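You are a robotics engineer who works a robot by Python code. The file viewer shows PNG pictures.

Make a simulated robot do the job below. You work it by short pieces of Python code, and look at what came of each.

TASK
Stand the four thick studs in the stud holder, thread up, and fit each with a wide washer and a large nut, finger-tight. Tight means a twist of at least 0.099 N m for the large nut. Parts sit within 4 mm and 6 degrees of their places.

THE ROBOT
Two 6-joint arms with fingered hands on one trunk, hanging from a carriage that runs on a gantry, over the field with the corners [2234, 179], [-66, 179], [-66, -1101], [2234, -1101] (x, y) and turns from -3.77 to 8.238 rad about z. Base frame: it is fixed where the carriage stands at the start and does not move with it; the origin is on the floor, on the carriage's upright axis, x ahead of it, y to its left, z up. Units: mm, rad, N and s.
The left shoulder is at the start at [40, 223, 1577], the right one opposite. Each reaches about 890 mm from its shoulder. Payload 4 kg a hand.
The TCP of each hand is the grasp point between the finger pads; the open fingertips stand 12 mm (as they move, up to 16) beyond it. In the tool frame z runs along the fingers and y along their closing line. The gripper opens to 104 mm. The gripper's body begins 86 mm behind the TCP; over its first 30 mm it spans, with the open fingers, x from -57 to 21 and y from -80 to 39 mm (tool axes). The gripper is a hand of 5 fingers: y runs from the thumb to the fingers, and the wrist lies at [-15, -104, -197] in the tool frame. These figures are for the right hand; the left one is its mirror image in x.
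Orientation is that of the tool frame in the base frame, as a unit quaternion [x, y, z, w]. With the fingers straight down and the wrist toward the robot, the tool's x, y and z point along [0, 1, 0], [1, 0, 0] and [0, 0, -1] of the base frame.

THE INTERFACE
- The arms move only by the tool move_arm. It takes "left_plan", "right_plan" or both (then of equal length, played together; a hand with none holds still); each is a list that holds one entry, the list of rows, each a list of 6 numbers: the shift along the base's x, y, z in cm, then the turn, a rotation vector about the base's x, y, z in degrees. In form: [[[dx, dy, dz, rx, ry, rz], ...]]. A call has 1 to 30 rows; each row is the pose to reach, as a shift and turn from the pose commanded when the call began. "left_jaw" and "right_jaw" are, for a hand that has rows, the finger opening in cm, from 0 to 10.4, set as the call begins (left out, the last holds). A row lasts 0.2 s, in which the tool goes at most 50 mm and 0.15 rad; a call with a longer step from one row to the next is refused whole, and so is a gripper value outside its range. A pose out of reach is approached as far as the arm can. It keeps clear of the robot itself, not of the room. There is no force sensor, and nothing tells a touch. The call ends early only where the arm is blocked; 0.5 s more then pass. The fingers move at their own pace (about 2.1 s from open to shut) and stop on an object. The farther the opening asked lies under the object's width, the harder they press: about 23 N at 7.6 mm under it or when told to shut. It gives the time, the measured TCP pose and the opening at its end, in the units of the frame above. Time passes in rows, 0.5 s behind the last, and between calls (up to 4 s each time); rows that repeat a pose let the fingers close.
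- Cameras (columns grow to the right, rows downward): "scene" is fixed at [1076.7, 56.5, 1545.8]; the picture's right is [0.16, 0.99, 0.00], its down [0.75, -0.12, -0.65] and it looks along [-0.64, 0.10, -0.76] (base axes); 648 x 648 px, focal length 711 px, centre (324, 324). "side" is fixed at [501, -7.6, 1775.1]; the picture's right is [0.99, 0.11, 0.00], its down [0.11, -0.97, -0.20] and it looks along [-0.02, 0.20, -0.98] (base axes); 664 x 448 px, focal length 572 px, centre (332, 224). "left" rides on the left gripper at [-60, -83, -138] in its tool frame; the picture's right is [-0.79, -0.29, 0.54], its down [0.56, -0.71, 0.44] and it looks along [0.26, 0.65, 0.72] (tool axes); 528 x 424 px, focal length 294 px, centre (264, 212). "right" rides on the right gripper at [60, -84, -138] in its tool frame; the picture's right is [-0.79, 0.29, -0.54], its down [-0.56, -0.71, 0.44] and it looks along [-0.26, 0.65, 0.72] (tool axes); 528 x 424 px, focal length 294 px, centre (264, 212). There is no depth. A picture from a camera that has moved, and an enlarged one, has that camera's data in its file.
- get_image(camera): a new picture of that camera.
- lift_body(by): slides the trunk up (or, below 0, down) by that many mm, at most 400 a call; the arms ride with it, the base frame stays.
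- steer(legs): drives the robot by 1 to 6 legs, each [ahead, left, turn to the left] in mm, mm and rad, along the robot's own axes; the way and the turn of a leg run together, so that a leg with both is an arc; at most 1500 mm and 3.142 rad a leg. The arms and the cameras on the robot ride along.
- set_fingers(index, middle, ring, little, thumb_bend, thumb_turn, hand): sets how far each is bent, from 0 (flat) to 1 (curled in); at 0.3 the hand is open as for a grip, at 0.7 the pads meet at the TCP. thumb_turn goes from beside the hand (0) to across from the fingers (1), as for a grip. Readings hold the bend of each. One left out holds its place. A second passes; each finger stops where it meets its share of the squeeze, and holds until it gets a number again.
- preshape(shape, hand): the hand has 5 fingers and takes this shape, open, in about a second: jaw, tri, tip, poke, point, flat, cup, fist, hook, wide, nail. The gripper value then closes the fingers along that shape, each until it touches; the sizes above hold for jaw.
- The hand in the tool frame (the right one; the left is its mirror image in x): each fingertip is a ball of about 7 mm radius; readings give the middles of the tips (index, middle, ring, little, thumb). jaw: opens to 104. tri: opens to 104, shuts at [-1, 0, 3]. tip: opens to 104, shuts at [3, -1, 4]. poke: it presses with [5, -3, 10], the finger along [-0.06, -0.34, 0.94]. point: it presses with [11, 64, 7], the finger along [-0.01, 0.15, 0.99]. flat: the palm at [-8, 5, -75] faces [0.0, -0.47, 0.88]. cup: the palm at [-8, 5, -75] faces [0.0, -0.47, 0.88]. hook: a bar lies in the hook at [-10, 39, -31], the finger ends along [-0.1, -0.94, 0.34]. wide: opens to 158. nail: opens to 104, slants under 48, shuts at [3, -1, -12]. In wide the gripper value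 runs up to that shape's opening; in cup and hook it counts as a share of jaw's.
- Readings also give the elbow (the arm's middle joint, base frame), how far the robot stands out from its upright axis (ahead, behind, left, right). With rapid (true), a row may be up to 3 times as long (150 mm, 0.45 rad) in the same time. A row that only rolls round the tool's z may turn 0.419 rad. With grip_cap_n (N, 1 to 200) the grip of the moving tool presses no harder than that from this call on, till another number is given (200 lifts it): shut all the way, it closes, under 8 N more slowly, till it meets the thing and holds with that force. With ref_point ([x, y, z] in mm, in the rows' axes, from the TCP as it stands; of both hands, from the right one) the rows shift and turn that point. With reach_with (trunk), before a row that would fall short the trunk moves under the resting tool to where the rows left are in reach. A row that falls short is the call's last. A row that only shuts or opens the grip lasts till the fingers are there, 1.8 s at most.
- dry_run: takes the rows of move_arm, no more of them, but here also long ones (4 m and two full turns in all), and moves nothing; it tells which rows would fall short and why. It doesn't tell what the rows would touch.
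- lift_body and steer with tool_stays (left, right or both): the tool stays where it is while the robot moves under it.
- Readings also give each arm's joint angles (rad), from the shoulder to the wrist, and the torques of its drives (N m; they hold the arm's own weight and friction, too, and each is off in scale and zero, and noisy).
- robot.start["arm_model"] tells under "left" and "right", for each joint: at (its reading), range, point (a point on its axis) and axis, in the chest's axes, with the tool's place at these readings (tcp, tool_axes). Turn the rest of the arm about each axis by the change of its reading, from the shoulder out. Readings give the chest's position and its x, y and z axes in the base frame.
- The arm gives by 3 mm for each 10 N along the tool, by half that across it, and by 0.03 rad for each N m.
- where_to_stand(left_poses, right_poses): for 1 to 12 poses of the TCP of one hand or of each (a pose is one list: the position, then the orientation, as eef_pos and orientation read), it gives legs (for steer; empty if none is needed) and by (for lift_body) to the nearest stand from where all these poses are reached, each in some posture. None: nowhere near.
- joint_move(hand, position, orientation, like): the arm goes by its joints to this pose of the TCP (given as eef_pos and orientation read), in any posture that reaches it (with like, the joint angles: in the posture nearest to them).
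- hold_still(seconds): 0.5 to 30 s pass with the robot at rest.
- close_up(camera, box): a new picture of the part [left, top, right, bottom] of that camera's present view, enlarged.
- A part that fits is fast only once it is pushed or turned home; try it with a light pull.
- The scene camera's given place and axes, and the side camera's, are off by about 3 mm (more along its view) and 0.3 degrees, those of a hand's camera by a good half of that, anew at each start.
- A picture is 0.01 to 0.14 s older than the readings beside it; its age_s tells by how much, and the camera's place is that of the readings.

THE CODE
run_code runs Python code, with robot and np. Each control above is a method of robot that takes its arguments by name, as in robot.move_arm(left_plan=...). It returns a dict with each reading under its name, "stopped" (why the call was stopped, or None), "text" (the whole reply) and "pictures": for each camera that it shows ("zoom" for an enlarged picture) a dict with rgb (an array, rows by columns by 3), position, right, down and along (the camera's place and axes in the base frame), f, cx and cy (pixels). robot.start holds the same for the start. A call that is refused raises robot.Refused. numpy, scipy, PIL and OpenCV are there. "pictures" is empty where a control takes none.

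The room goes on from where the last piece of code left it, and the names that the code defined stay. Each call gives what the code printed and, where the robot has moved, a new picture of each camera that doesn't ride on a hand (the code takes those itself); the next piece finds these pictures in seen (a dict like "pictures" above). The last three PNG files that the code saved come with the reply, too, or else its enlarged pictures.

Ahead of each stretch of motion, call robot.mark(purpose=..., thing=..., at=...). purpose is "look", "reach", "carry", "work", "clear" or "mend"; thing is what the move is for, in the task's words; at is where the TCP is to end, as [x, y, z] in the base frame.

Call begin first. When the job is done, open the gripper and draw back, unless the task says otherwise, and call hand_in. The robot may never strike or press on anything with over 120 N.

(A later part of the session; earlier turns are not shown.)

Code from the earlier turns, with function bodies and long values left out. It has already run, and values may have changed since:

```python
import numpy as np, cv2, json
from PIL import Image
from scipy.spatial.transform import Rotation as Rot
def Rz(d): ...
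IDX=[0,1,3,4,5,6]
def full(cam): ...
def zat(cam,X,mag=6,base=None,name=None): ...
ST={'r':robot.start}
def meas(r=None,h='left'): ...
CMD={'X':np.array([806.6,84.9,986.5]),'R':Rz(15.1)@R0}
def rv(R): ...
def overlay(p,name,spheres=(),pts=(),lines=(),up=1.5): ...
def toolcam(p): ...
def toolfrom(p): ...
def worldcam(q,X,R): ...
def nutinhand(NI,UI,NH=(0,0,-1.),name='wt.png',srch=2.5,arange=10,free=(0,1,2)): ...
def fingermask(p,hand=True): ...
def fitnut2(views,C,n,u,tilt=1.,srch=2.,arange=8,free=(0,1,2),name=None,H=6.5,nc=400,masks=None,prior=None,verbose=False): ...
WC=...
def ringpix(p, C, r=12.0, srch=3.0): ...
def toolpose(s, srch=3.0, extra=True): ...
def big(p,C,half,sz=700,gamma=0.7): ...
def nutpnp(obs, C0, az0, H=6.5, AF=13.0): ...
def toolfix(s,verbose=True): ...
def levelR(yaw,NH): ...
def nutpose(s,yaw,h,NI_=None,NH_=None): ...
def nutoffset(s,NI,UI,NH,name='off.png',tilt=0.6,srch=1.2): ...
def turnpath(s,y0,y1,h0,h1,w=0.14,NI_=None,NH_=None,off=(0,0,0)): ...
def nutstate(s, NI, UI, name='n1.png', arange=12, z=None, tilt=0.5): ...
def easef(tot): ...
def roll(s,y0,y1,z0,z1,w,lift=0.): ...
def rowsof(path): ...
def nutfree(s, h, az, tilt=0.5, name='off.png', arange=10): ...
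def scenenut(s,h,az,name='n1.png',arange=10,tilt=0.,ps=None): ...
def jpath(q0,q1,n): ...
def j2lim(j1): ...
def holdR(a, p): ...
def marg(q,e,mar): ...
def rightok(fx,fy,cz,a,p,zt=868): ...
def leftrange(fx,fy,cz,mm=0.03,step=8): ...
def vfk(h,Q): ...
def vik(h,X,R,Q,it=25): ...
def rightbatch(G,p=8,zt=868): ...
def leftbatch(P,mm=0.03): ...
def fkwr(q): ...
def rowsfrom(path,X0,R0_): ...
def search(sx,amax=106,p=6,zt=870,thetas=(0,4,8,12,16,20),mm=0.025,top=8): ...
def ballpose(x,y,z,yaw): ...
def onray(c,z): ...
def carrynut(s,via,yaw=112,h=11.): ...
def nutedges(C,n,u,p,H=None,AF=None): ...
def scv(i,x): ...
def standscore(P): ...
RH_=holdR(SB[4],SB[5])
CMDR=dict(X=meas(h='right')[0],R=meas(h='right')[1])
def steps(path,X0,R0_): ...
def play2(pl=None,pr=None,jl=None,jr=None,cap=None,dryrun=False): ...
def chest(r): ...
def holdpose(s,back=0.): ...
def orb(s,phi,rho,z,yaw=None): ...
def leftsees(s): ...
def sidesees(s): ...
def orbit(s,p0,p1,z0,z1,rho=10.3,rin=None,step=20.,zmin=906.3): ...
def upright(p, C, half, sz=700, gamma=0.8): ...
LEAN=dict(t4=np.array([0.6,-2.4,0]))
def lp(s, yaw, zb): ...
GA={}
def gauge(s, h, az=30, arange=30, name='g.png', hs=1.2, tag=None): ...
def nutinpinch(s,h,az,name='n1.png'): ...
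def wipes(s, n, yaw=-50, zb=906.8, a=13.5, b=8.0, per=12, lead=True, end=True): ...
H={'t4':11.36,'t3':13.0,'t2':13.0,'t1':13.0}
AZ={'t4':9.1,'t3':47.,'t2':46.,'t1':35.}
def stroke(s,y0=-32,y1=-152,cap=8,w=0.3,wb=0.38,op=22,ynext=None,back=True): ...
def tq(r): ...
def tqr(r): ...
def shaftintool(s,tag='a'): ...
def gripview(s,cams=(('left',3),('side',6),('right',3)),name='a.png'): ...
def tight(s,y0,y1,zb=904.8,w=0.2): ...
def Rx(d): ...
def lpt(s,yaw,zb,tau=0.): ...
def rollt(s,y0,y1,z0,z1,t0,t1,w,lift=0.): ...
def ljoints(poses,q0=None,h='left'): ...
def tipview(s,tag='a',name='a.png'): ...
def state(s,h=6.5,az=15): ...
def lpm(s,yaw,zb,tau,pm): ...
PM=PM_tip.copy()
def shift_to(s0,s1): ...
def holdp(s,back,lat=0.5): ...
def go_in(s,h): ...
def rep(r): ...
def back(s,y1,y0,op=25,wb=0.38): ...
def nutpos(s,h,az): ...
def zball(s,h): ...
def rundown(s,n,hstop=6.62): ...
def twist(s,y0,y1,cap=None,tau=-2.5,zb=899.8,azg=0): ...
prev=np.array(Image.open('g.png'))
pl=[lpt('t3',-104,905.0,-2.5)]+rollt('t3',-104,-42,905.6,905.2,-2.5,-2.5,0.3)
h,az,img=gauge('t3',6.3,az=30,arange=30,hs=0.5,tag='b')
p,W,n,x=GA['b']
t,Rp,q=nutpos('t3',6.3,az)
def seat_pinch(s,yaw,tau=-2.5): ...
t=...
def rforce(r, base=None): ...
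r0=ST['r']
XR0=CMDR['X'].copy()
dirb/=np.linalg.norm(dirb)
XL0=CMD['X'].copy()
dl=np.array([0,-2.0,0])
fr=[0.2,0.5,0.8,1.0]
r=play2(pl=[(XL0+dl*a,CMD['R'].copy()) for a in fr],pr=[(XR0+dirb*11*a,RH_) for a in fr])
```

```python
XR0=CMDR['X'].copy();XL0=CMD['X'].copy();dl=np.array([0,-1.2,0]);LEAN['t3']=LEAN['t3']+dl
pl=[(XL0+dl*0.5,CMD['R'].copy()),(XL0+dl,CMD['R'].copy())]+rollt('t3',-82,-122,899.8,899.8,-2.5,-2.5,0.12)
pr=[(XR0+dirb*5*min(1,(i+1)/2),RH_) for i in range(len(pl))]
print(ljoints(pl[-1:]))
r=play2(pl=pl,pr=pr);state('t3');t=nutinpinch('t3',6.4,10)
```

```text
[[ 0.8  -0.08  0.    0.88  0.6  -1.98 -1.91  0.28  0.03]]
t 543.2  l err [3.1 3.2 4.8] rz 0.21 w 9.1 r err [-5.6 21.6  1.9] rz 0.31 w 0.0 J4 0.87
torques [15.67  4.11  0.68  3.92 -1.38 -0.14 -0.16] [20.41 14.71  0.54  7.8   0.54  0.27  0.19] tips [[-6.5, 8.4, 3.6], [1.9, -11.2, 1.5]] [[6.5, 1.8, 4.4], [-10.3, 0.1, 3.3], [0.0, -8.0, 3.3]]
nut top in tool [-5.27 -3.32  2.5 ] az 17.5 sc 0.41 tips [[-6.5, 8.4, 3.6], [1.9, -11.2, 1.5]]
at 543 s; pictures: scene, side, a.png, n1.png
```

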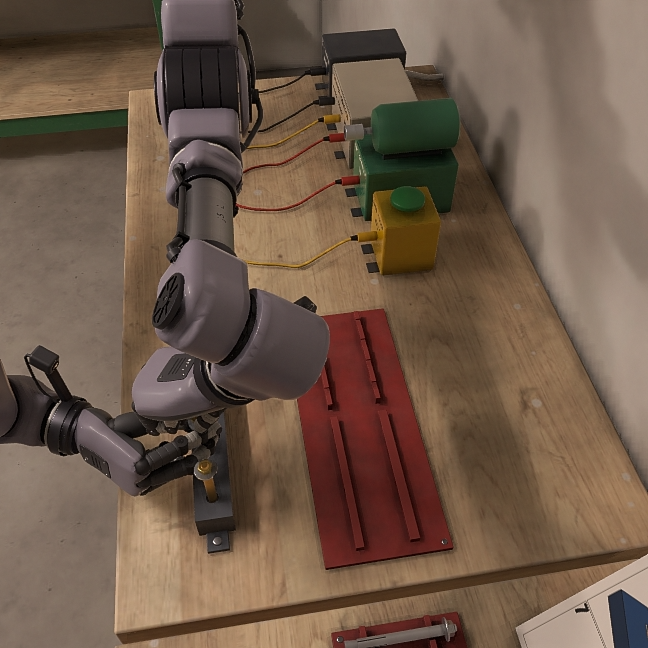

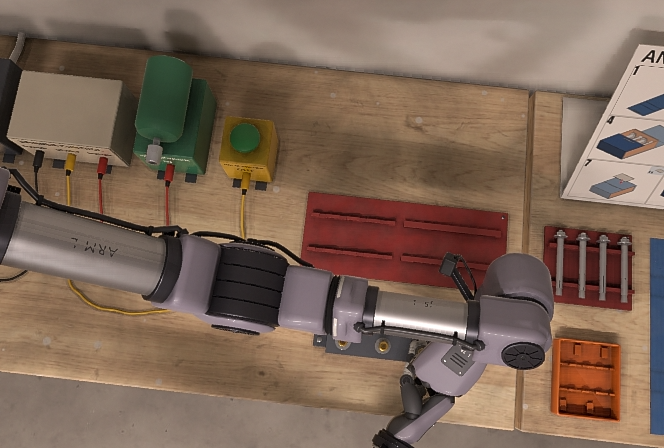

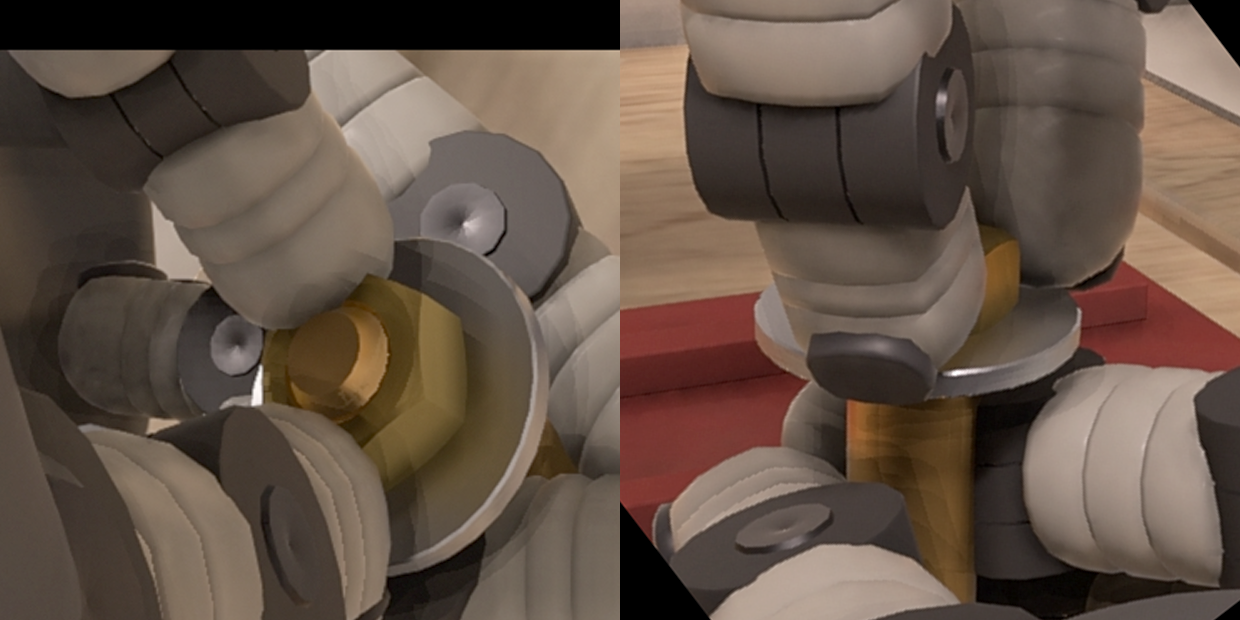

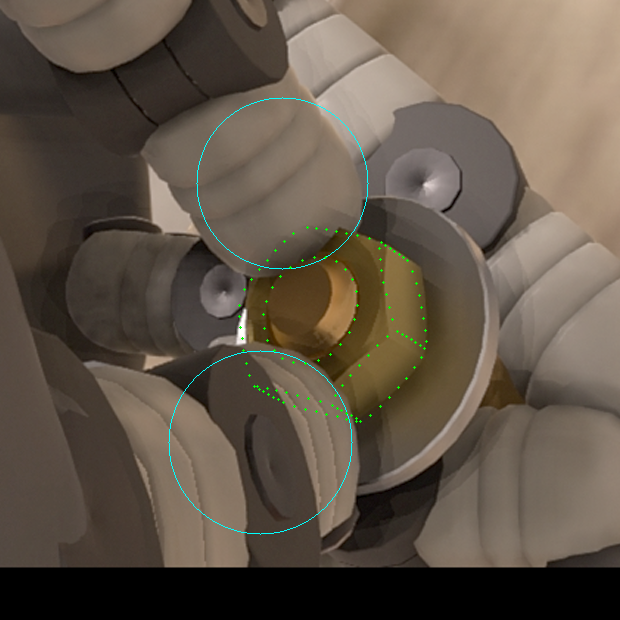

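```python
LEAN['t3']=LEAN['t3']+[1.0,0,0]
pl=[lpt('t3',-122,905.0,-2.5)]+rollt('t3',-122,-32,905.8,905.2,-2.5,-2.5,0.3)
print(ljoints(pl[-1:]))
r=play2(pl=pl,jl=26)
h,az,img=gauge('t3',6.3,az=30,arange=30,hs=0.5,tag='c');AZ['t3']=az
def nutpos(s,h,az):
    base=full('left');Xp,Rp=toolfrom(base);C=Xp+Rp@PM;C[2]=WC[s][2]+h;pw=worldcam(toolcam(zat('left',C-[0,0,2],5,base)),Xp,Rp)
    c,nn,uu,q,_=fitnut2([pw],C,[0,0,1],[np.cos(np.radians(az)),np.sin(np.radians(az)),0],tilt=0,srch=4,arange=8,free=(0,1),nc=500,name=None)
    b=big(pw,c,24,620);b['rgb']=b['show'];overlay(b,'n0.png',spheres=[(Xp+Rp@np.array(ST['r']['left_fingertips'][i]),7) for i in(0,4)],pts=list(nutedges(c,nn,uu,b)[0]),up=1)
    return Rp.T@(c-Xp),Rp,q
t,Rp,q=nutpos('t3',6.3,az);print(t,q,LEAN['t3'],tqr(r))
```

```text
[[ 0.28 -0.19  0.    1.69  0.17 -1.38 -0.55  0.01  0.01]]
t 545.9  l err [ 1.8  2.4 -0.6] rz 0.31 w 27.3 r err [-5.9 21.5  2. ] rz 0.31 w 0.0 J4 1.68
gauge t3 height 6.15 az 10.0 side -0.27 sc 0.62 washer sc 0.92 axis [ 0.02 -0.09  1.  ]
[ 0.36 -3.87  4.86] 0.34175881530106117 [-1.5 -9.3  0. ] [19.72 14.33  0.21  7.78  0.44  0.25  0.15]
at 546 s; pictures: scene, side, g.png, n0.png
```

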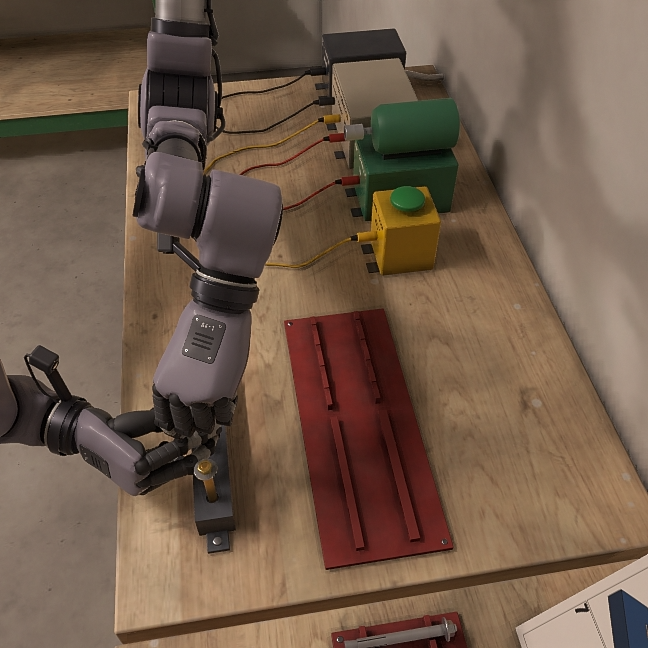

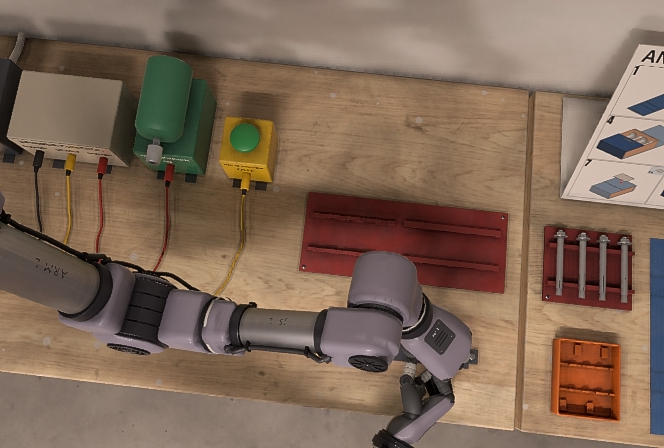

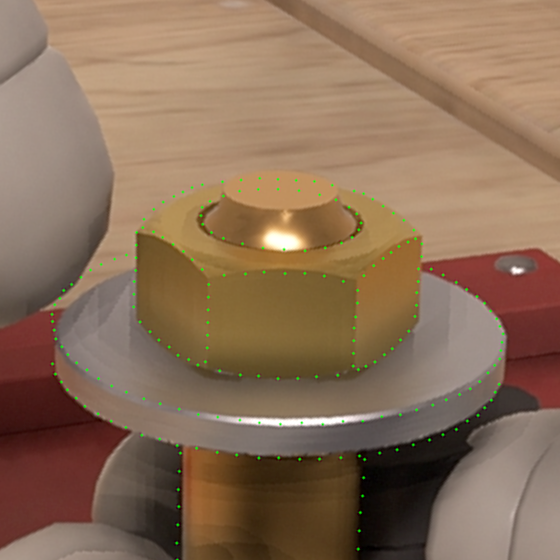

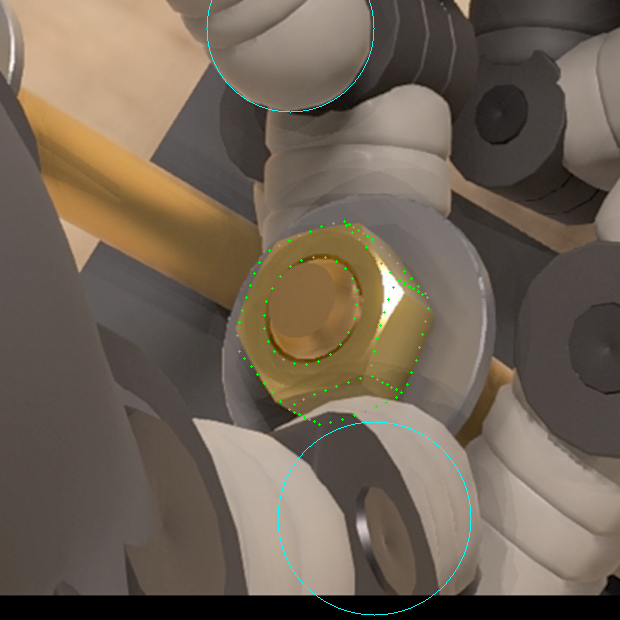

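```python
def seat_pinch(s,yaw,tau=-2.5,zb=897.8,move=True):
    if move: r=play2(pl=[lpt(s,yaw,905.2,tau)])
    LEAN[s]=LEAN[s]+[-1.2,0,0]
    r=play2(pl=[(CMD['X'].copy(),CMD['R'].copy()),lpt(s,yaw,901.5,tau),lpt(s,yaw,zb,tau)],jl=0,cap=5)
    print('torques',tq(r));t,Rp,q=nutpos(s,6.4,AZ[s]);print('nut in tool',t,q,np.array(r['left_fingertips'])[[0,4]].tolist());return t
def twist(s,y0,y1,cap=None,tau=-2.5,zb=897.8,azg=0):
    pl=rollt(s,y0,y1,zb,zb,tau,tau,0.12)
    if cap: r=play2(pl=pl,jl=0,cap=cap)
    else: r=play2(pl=pl)
    state(s);p0=Image.open('n0.png').copy();t,Rp,q=nutpos(s,6.4,azg);print('nut in tool',t,q);Image.fromarray(np.hstack([np.array(p0),np.array(Image.open('n0.png'))])).save('n0.png');return t
AZ['t3']=13.;LEAN['t3']=np.array([-1.9,-6.4,0])
t=seat_pinch('t3',-33)
if abs(t[0]+2.0)<1.6: t=twist('t3',-33,-75,cap=200,azg=AZ['t3']-5)
```

```text
t 546.4  l err [ 1.6  1.7 -0.9] rz 0.14 w 27.3 r err [-5.8 21.6  2. ] rz 0.36 w 0.0 J4 1.68
t 548.4  l err [2.8 1.7 6.2] rz 0.24 w 9.4 r err [-5.7 21.6  2. ] rz 0.31 w 0.0 J4 1.68
torques [ 7.57 -1.66  0.77  1.92 -0.56 -0.03 -0.08]
nut in tool [-2.41 -2.91  3.37] 0.28210761817233665 [[-6.6, 8.7, 3.3], [0.1, -14.1, 2.9]]
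t 550.3  l err [3.6 2.3 6.8] rz 0.66 w 6.8 r err [-5.6 21.6  1.9] rz 0.20 w 0.0 J4 1.46
torques [ 9.48  1.24  0.69  2.09 -0.83  0.21 -0.37] [20.89 13.76  0.72  8.07  0.41  0.57  0.2 ] tips [[-6.6, 8.7, 3.3], [-3.7, -12.7, 1.6]] [[6.5, 1.8, 4.4], [-10.3, 0.1, 3.3], [0.0, -8.0, 3.3]]
nut in tool [-2.73 -2.67  3.68] 0.24411642430329653
at 550 s; pictures: scene, side, a.png, n0.png
```

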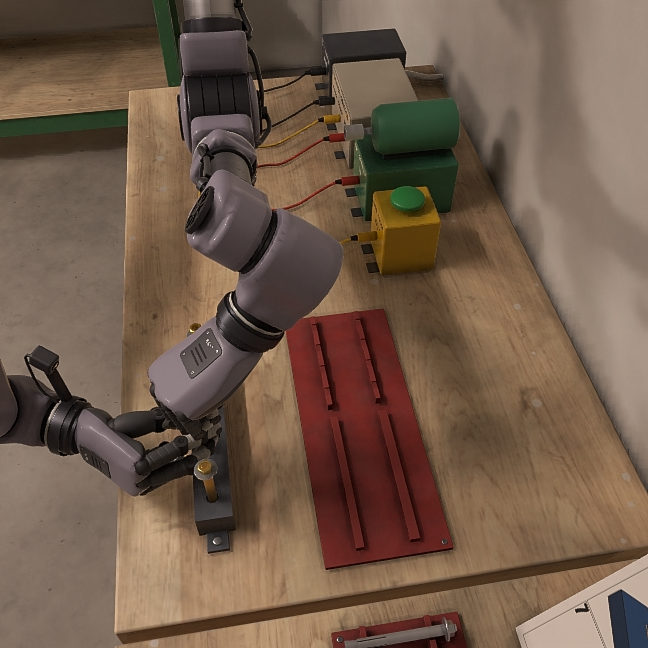

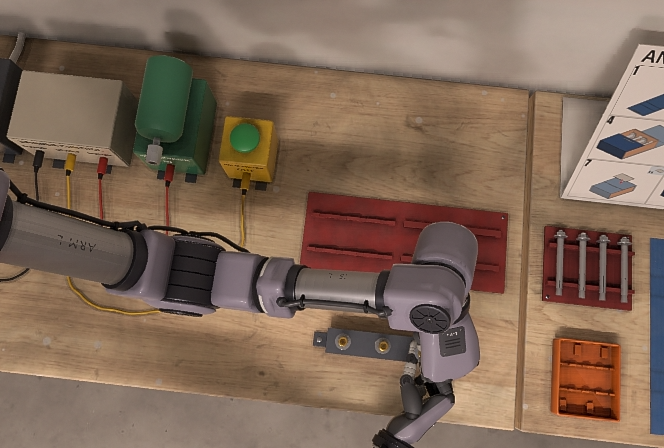

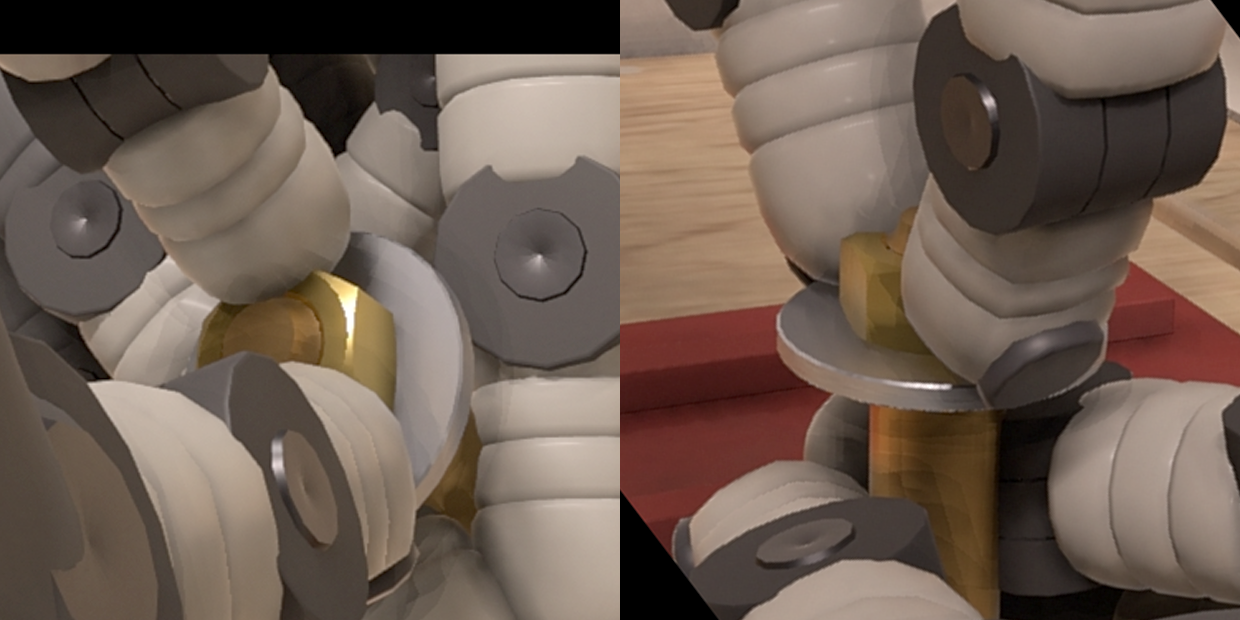

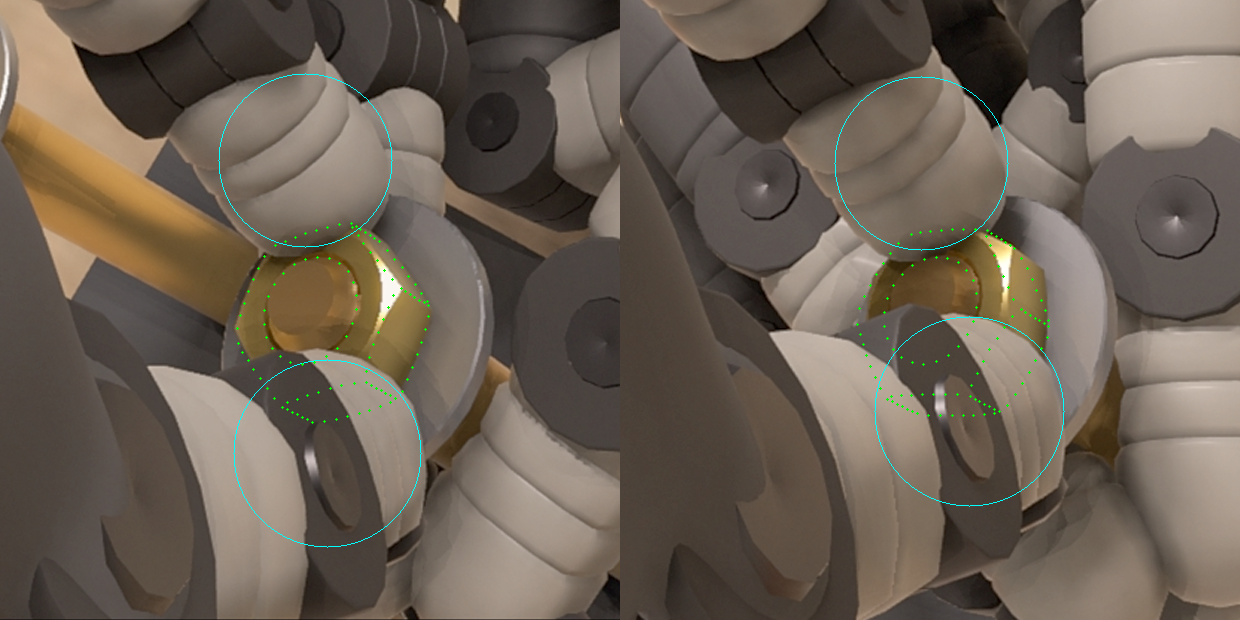

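```python
def let_go(s,yaw,tau=-2.5,yaw1=-36,gtag=None):
    Xup=lpt(s,yaw1,930,0)[0]+[0,3,0]
    robot.mark(purpose='clear',thing='large nut',at=[float(v) for v in Xup])
    pl=[lpt(s,yaw,903,tau),lpt(s,yaw,905.5,tau)];X1=pl[-1][0]
    n=max(4,int(np.ceil(np.radians(abs(yaw1-yaw))/0.14+0.6)));sp=np.ones(n);sp[0]=0.4;sp[-1]=0.6;fr=np.cumsum(sp)/sp.sum()
    for a in fr:
        X,R=lpt(s,yaw+(yaw1-yaw)*a,905.5+24.5*min(1,a*1.5+0.08),tau*(1-a));pl.append((X+[0,3*a,0],R))
    print(steps(pl,CMD['X'],CMD['R']))
    r=play2(pl=pl,jl=25)
    if gtag: gauge(s,6.3,az=30,arange=30,hs=0.5,tag=gtag)
    XR0=CMDR['X'].copy();XR1=holdp(s,-5)[0];XR2=holdp(s,34)[0]
    robot.mark(purpose='clear',thing='thick stud',at=[float(v) for v in XR2])
    r=play2(pr=[(XR0+(XR1-XR0)*a,RH_) for a in(0.25,0.6,0.9,1)]);print('unloaded',tqr(r))
    r=play2(pr=[(XR1+(XR2-XR1)*a,RH_) for a in(0,0.05,0.3,0.65,0.9,1)],jr=32);print('free',tqr(r))
    LEAN[s]=np.zeros(3)
let_go('t3',-75,gtag='d')
ims=[]
for k in'bcd':
    p,W,n,x=GA[k];ims.append(upright(p,W+[0,0,4],10,620))
Image.fromarray(np.hstack(ims)).save('a.png')
```

```text
(np.float64(7.409075728720029), np.float64(0.13641466389177007))
t 552.4  l err [ 2.8  2.5 -0.8] rz 0.26 w 22.8 r err [-5.9 21.5  2.1] rz 0.31 w 0.0 J4 1.71
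gauge t3 height 6.31 az 55.8 side -0.02 sc 0.63 washer sc 0.91 axis [ 0.   -0.05  1.  ]
t 553.6  l err [ 2.8 -1.9 -1.5] rz 0.00 w 22.8 r err [1.3 5.3 0. ] rz 0.20 w 0.0 J4 1.71
unloaded [15.38  0.99  0.6   4.06 -0.66  1.12 -0.18]
t 556.5  l err [ 1.6 -2.  -1.7] rz 0.00 w 22.8 r err [ 1.3  1.3 -3. ] rz -0.15 w 32.8 J4 1.71
free [18.4  -3.33  0.59  5.62  0.71 -0.78  0.01]
at 556 s; pictures: scene, side, g.png, a.png
```

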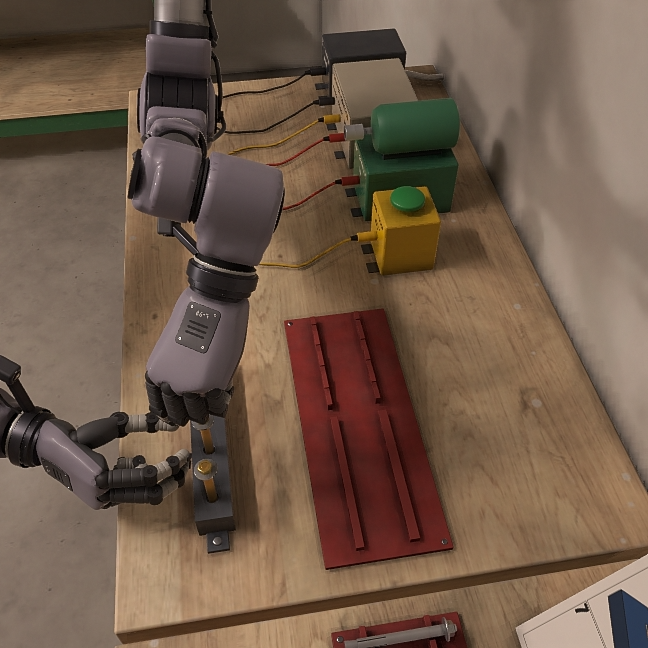

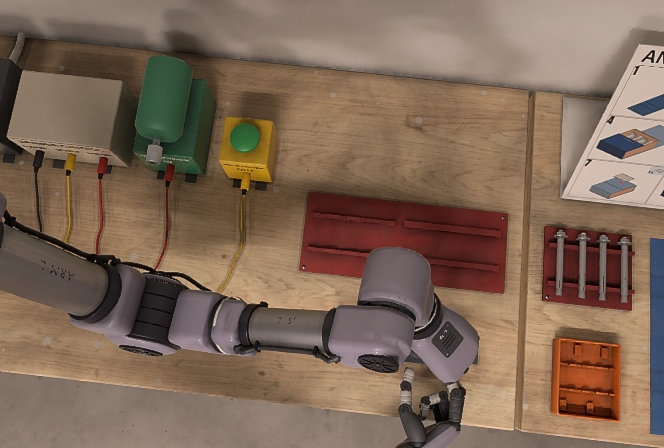

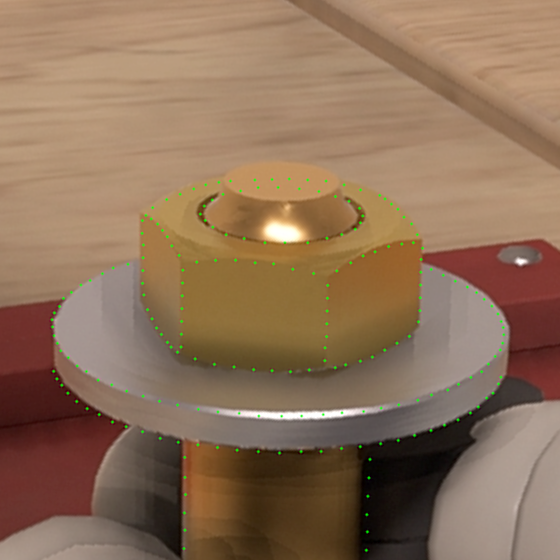

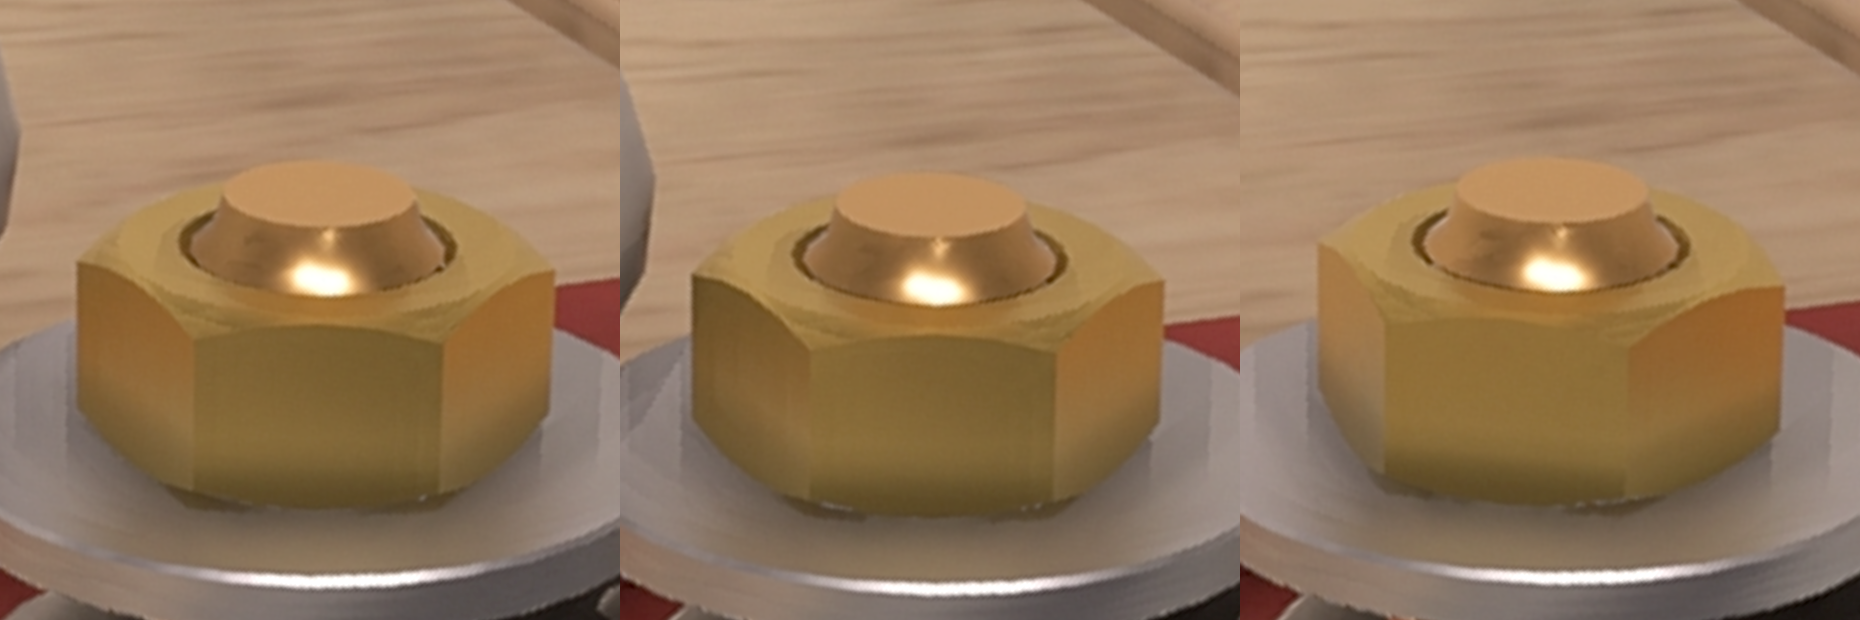

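```python
def shift_to(s0,s1,purpose='reach'):
    d=WC[s1]-WC[s0];r0=ST['r'];Xl0,_=meas(r0);Xr0,_=meas(r0,'right')
    robot.mark(purpose=purpose,thing='large nut',at=[float(v) for v in CMD['X']+[d[0],d[1],0]])
    hd=0.005;r=robot.steer(legs=[[float(d[0]*np.cos(hd)+d[1]*np.sin(hd)),float(-d[0]*np.sin(hd)+d[1]*np.cos(hd)),0.]]);ST['r']=r
    Xl1,_=meas(r);Xr1,_=meas(r,'right');dc=np.array(r['chest position'])-r0['chest position'];print(r['stopped'],'asked',d,'chest',dc,'left',Xl1-Xl0,'right',Xr1-Xr0,'turn',np.degrees(rv(meas(r)[1]@meas(r0)[1].T))[2],r['chest axes'][0])
    dd=(d+dc+(Xl1-Xl0)+(Xr1-Xr0))/4*[1,1,0]
    for C in(CMD,CMDR): C['X']=C['X']+dd
    rep(r)
shift_to('t3','t4','mend')
h,az,img=gauge('t4',6.3,az=30,arange=30,hs=0.5,tag='a');AZ['t4']=az;print('W',GA['a'][1]-WC['t4']);LS=leftsees('t4')
```

```text
None asked [59.7 -0.3 -0.1] chest [60.6 -1.7  1.4] left [64.5 -2.2  0.7] right [62.7  0.5  1.5] turn 0.00011459037492357817 [1.0, 0.0049, 0.0005]
t 557.7  l err [ 4.2 -3.2 -1. ] rz 0.00 w 22.8 r err [ 2.2  2.7 -1.5] rz -0.14 w 32.8 J4 1.71
gauge t4 height 6.53 az 15.5 side 0.21 sc 0.82 washer sc 0.90 axis [-0.01 -0.02  1.  ]
W [ 0.06  2.95 -1.61]
left sees washer off [-3.92  3.69] sc 0.52 z err -1.3
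at 558 s; pictures: scene, side, g.png
```

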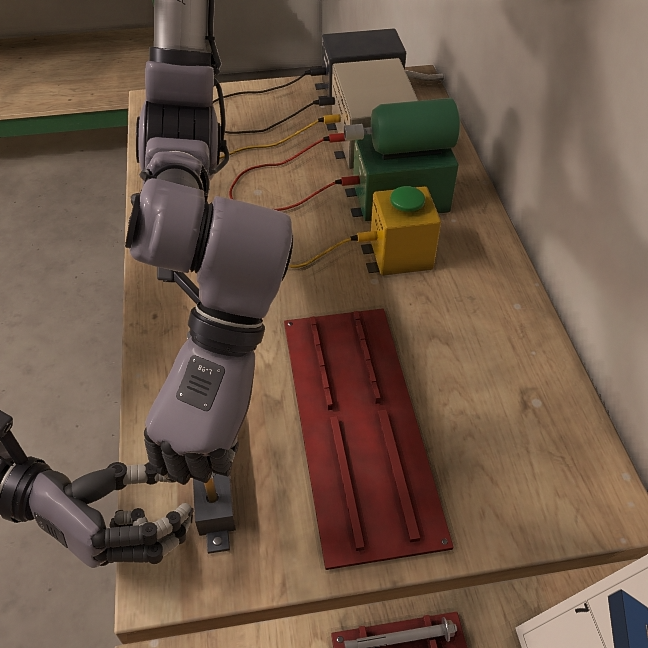

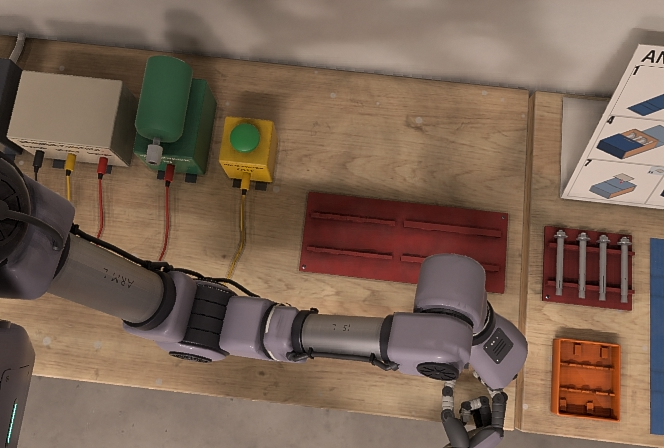

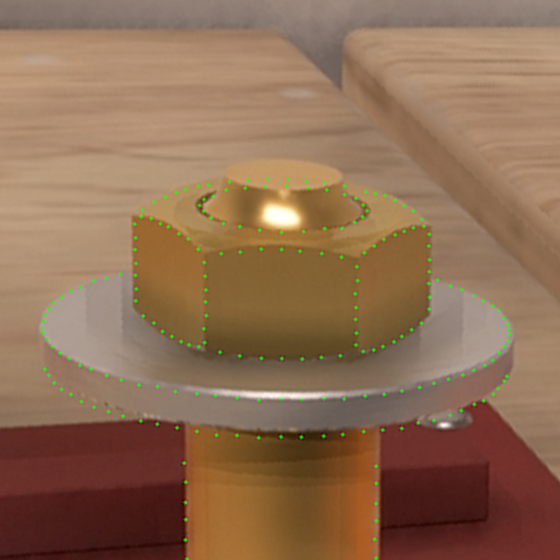

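```python
def hook_in(s,lat,pull,lean,zb,yaw=-33,tau=0.):
    XR0=CMDR['X'].copy();XR1=holdp(s,-4.5,lat)[0]
    robot.mark(purpose='reach',thing='thick stud',at=[float(v) for v in XR1])
    r=play2(pr=[(XR0+(XR1-XR0)*a,RH_) for a in(0.15,0.45,0.78,0.95,1)])
    LEAN[s]=np.array([lean[0],lean[1],0.]);XL0=CMD['X'].copy();RL0=CMD['R'].copy();XL1,RL1=lpt(s,yaw,zb,tau);dR=rv(RL1@RL0.T)
    robot.mark(purpose='reach',thing='large nut',at=[float(v) for v in XL1])
    XR2=XR1+dirb*pull;fl=[0,0.05,0.2,0.5,0.8,0.95,1];fr=[0,0.25,0.55,0.85,1,1,1]
    r=play2(pl=[(XL0+(XL1-XL0)*np.array([min(1,2.5*a),min(1,2.5*a),a]),Rot.from_rotvec(dR*a).as_matrix()@RL0) for a in fl],pr=[(XR1+(XR2-XR1)*a,RH_) for a in fr],jr=0,cap=200)
    print('right torques',tqr(r),np.array(r['right_fingertips'])[[0,1,4]].tolist())
hook_in('t4',-0.6,19.5,(-3.6,-4.7),905.6,tau=-2.5)
t,Rp,q=nutpos('t4',6.4,AZ['t4']);print(t,q);state('t4')
```

```text
t 559.2  l err [ 3.7 -3.6 -2.1] rz 0.00 w 22.8 r err [ 3.3  2.  -2.5] rz -0.14 w 32.8 J4 1.71
t 562.5  l err [2.9 3.1 0. ] rz -0.27 w 22.8 r err [-5.7 19.8 -1.4] rz 0.42 w 0.0 J4 1.70
right torques [22.51 12.69  0.21  8.87  1.38  0.84  0.27] [[5.9, 5.6, 2.5], [-10.1, 5.0, 3.1], [-0.5, -6.6, 2.3]]
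[-2.73  0.63  4.69] 0.5088265388050961
torques [13.97 -1.73  0.72  6.65 -0.24  0.5   0.21] [22.51 12.69  0.21  8.87  1.38  0.84  0.27] tips [[-6.7, 18.2, 3.8], [0.3, -20.1, 3.3]] [[5.9, 5.6, 2.5], [-10.1, 5.0, 3.1], [-0.5, -6.6, 2.3]]
at 563 s; pictures: scene, side, n0.png, a.png
```

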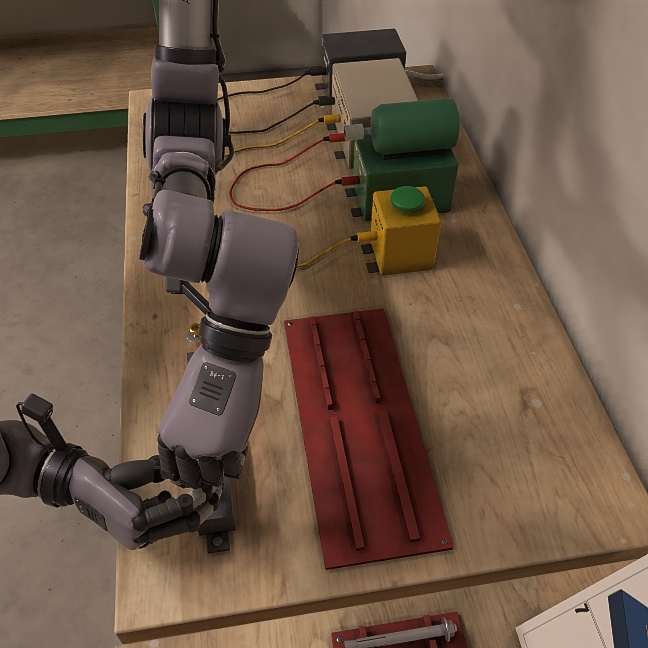

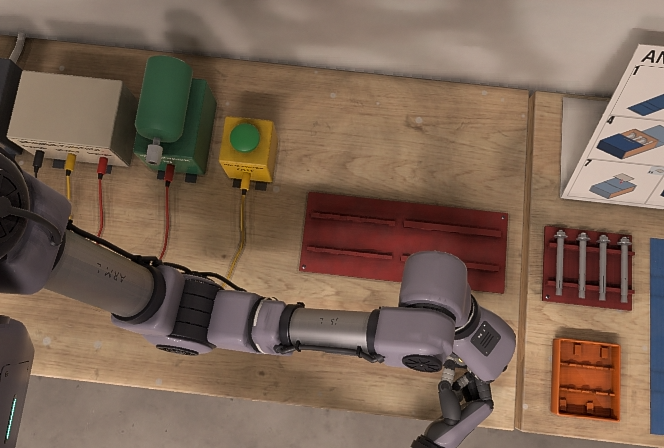

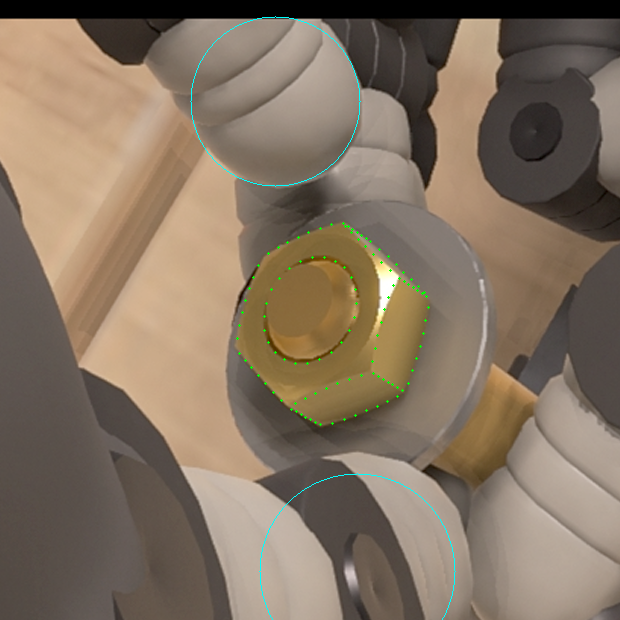

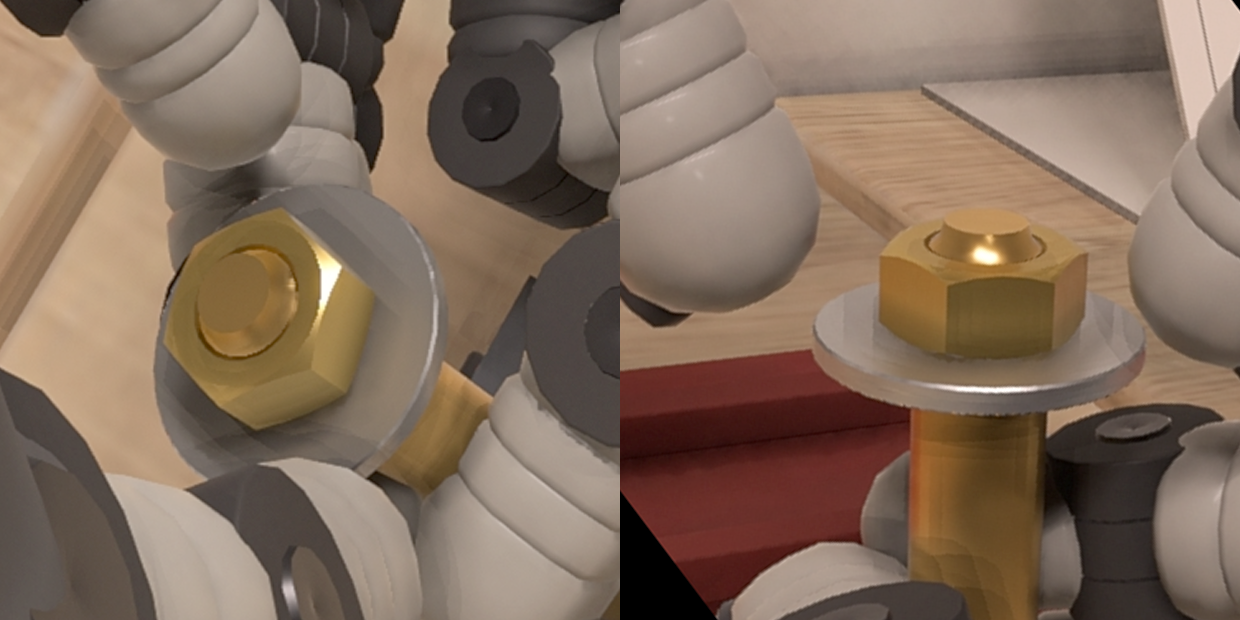

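```python
LEAN['t4']=LEAN['t4']+[1.3,-1.8,0]
robot.mark(purpose='work',thing='large nut',at=[float(v) for v in lpt('t4',-75,904,-2.5)[0]])
t=seat_pinch('t4',-33)
if abs(t[0]+2.0)<1.6: t=twist('t4',-33,-75,cap=200,azg=AZ['t4']-10)
```

```text
t 563.0  l err [1.  3.2 1. ] rz -0.12 w 22.8 r err [-5.8 19.7 -1.4] rz 0.42 w 0.0 J4 1.70
t 564.7  l err [3.4 2.8 7.2] rz -0.02 w 6.6 r err [-5.2 19.9 -1.4] rz 0.42 w 0.0 J4 1.70
torques [ 6.34 -1.09  0.58  1.61 -0.62 -0.36 -0.12]
nut in tool [-1.56 -0.71  3.78] 0.32409275396307197 [[-5.9, 9.3, 5.9], [0.5, -11.3, 3.3]]
t 566.6  l err [2.9 3.2 7.8] rz 0.53 w 2.9 r err [-5.5 21.1 -1.5] rz 0.42 w 0.0 J4 1.48
torques [10.18 -0.01  0.84  2.65 -0.42  0.93 -0.41] [22.25 11.18  0.8   8.63  1.18  0.53  0.16] tips [[-5.6, 8.4, 4.6], [-0.9, -10.2, 1.7]] [[5.8, 5.7, 2.5], [-10.1, 5.0, 3.1], [-0.5, -6.6, 2.3]]
nut in tool [ 1.14 -0.87  3.92] 0.21082179993215114
at 567 s; pictures: scene, side, a.png, n0.png
```

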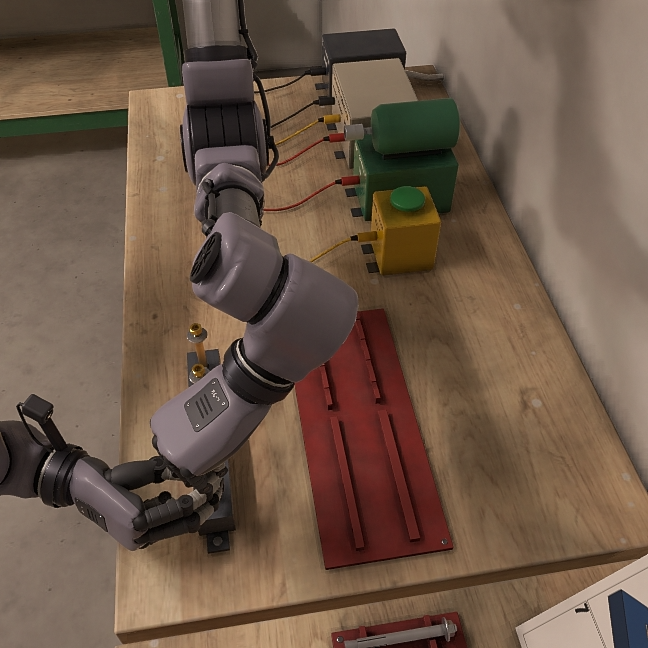

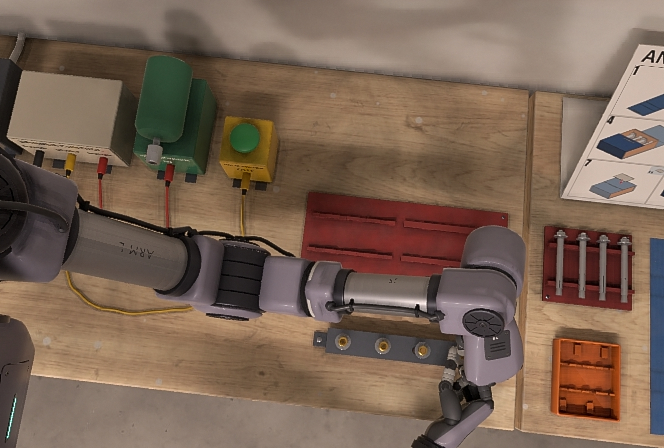

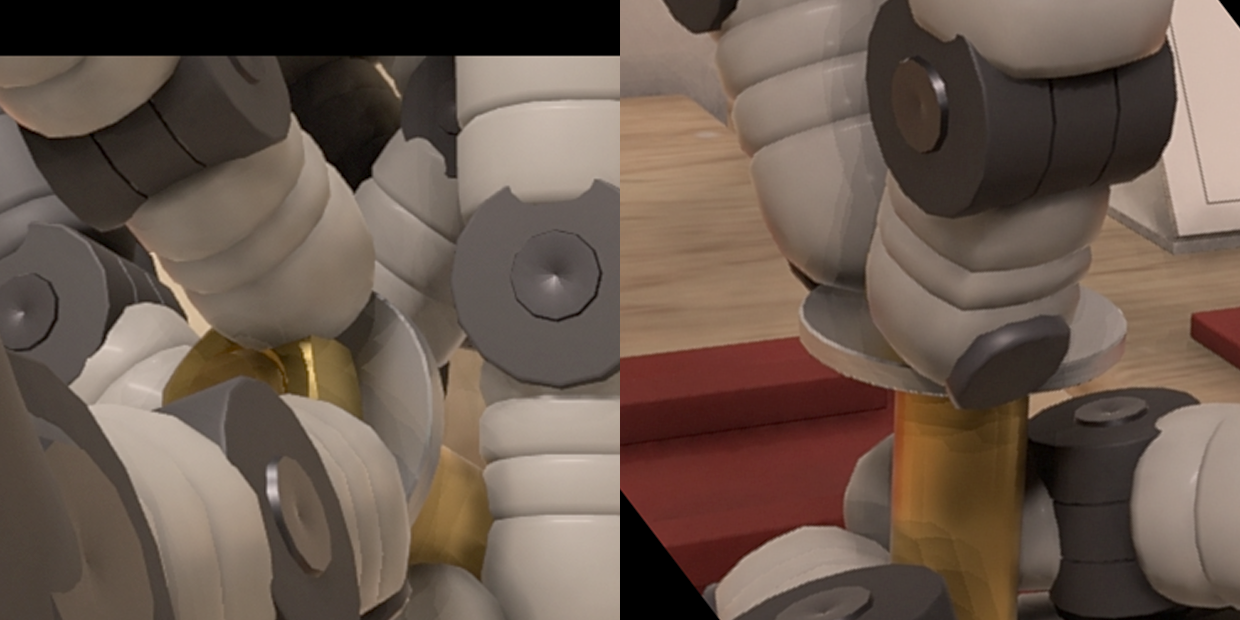

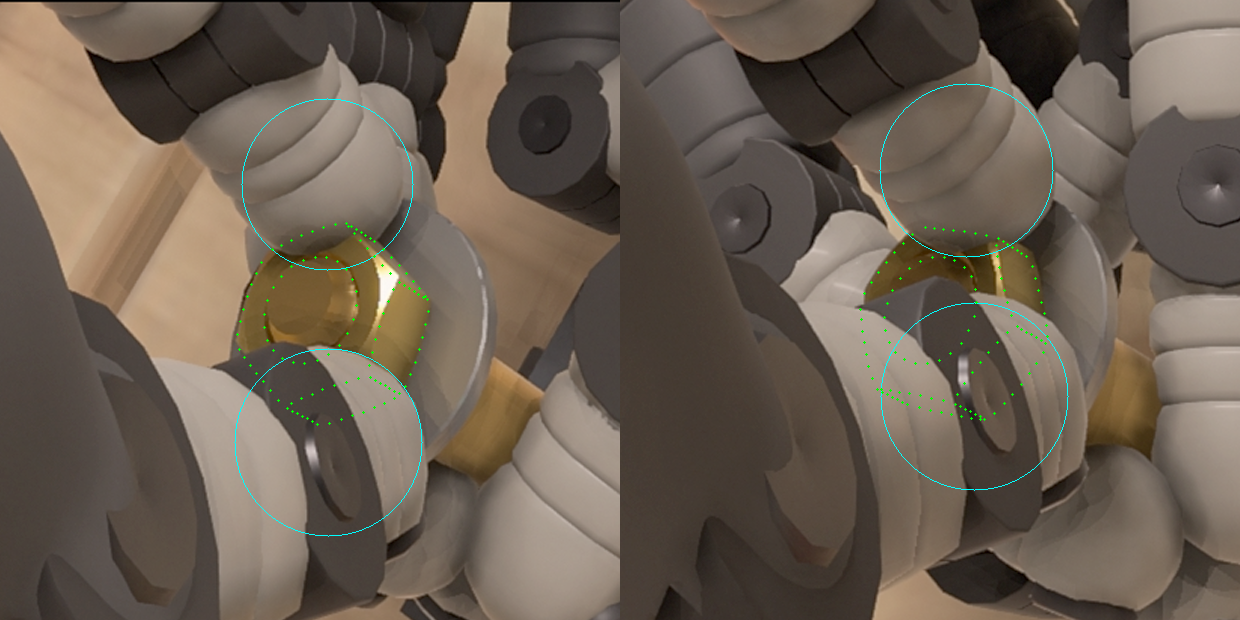

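```python
def let_go(s,yaw,tau=-2.5,yaw1=-36,gtag=None,lat=0.):
    Xup=lpt(s,yaw1,930,0)[0]+[0,5,0]
    robot.mark(purpose='clear',thing='large nut',at=[float(v) for v in Xup])
    pl=[lpt(s,yaw,903,tau),lpt(s,yaw,905.5,tau)]
    n=max(4,int(np.ceil(np.radians(abs(yaw1-yaw))/0.14+1.0)));sp=np.ones(n);sp[0]=0.4;sp[-1]=0.6;fr=np.cumsum(sp)/sp.sum()
    for a in fr:
        X,R=lpt(s,yaw+(yaw1-yaw)*a,905.5+24.5*min(1,a*1.5+0.08),tau*(1-a));pl.append((X+[0,5*a*a,0],R))
    XR0=CMDR['X'].copy();XR1=holdp(s,-4,lat)[0];XR2=holdp(s,34,lat)[0]
    fr2=[0]*(len(pl)-4)+[0.25,0.6,0.9,1]
    r=play2(pl=pl,pr=[(XR0+(XR1-XR0)*a,RH_) for a in fr2],jl=25)
    if gtag: gauge(s,6.3,az=30,arange=30,hs=0.5,tag=gtag)
    robot.mark(purpose='clear',thing='thick stud',at=[float(v) for v in XR2])
    r=play2(pr=[(XR1+(XR2-XR1)*a,RH_) for a in(0,0.05,0.3,0.65,0.9,1)],jr=32);print('free',tqr(r))
    LEAN[s]=np.zeros(3)
let_go('t4',-75,lat=-0.6)
h,az,img4=gauge('t4',6.3,az=30,arange=30,hs=0.5,tag='a',name='g4.png');leftsees('t4')
shift_to('t4','t2')
h,az,img=gauge('t2',13.0,az=30,arange=30,hs=1.0,tag='a');AZ['t2']=az;H['t2']=h;print('W',GA['a'][1]-WC['t2']);LS=leftsees('t2')
```

```text
t 569.4  l err [ 1.3  2.9 -0.2] rz 0.16 w 26.7 r err [-2.   6.1 -2. ] rz 0.21 w 0.5 J4 1.73
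t 572.1  l err [2.3 2.2 0. ] rz 0.16 w 26.7 r err [ 2.6  1.1 -1.9] rz 0.09 w 32.7 J4 1.73
free [19.07 -3.34  0.12  5.47  0.64 -0.7   0.05]
gauge t4 height 6.47 az 5.2 side 0.21 sc 0.74 washer sc 0.91 axis [-0.01 -0.02  1.  ]
left sees washer off [-3.02 -1.19] sc 0.63 z err -0.2
None asked [-119.9    0.3    0.2] chest [-120.4    0.1    0.7] left [-120.8    0.7   -0.5] right [-119.5    2.     0. ] turn 0.0003440732179491856 [1.0, 0.0049, -0.0004]
t 573.7  l err [ 1.6  2.2 -0.5] rz 0.16 w 26.7 r err [ 3.3  2.4 -1.9] rz 0.09 w 32.8 J4 1.72
gauge t2 height 12.94 az 52.8 side 0.26 sc 0.84 washer sc 0.92 axis [-0.01 -0.01  1.  ]
W [-0.01  2.33 -0.08]
left sees washer off [-1.92 -1.17] sc 0.65 z err -0.5
at 574 s; pictures: scene, side, g4.png, g.png
```

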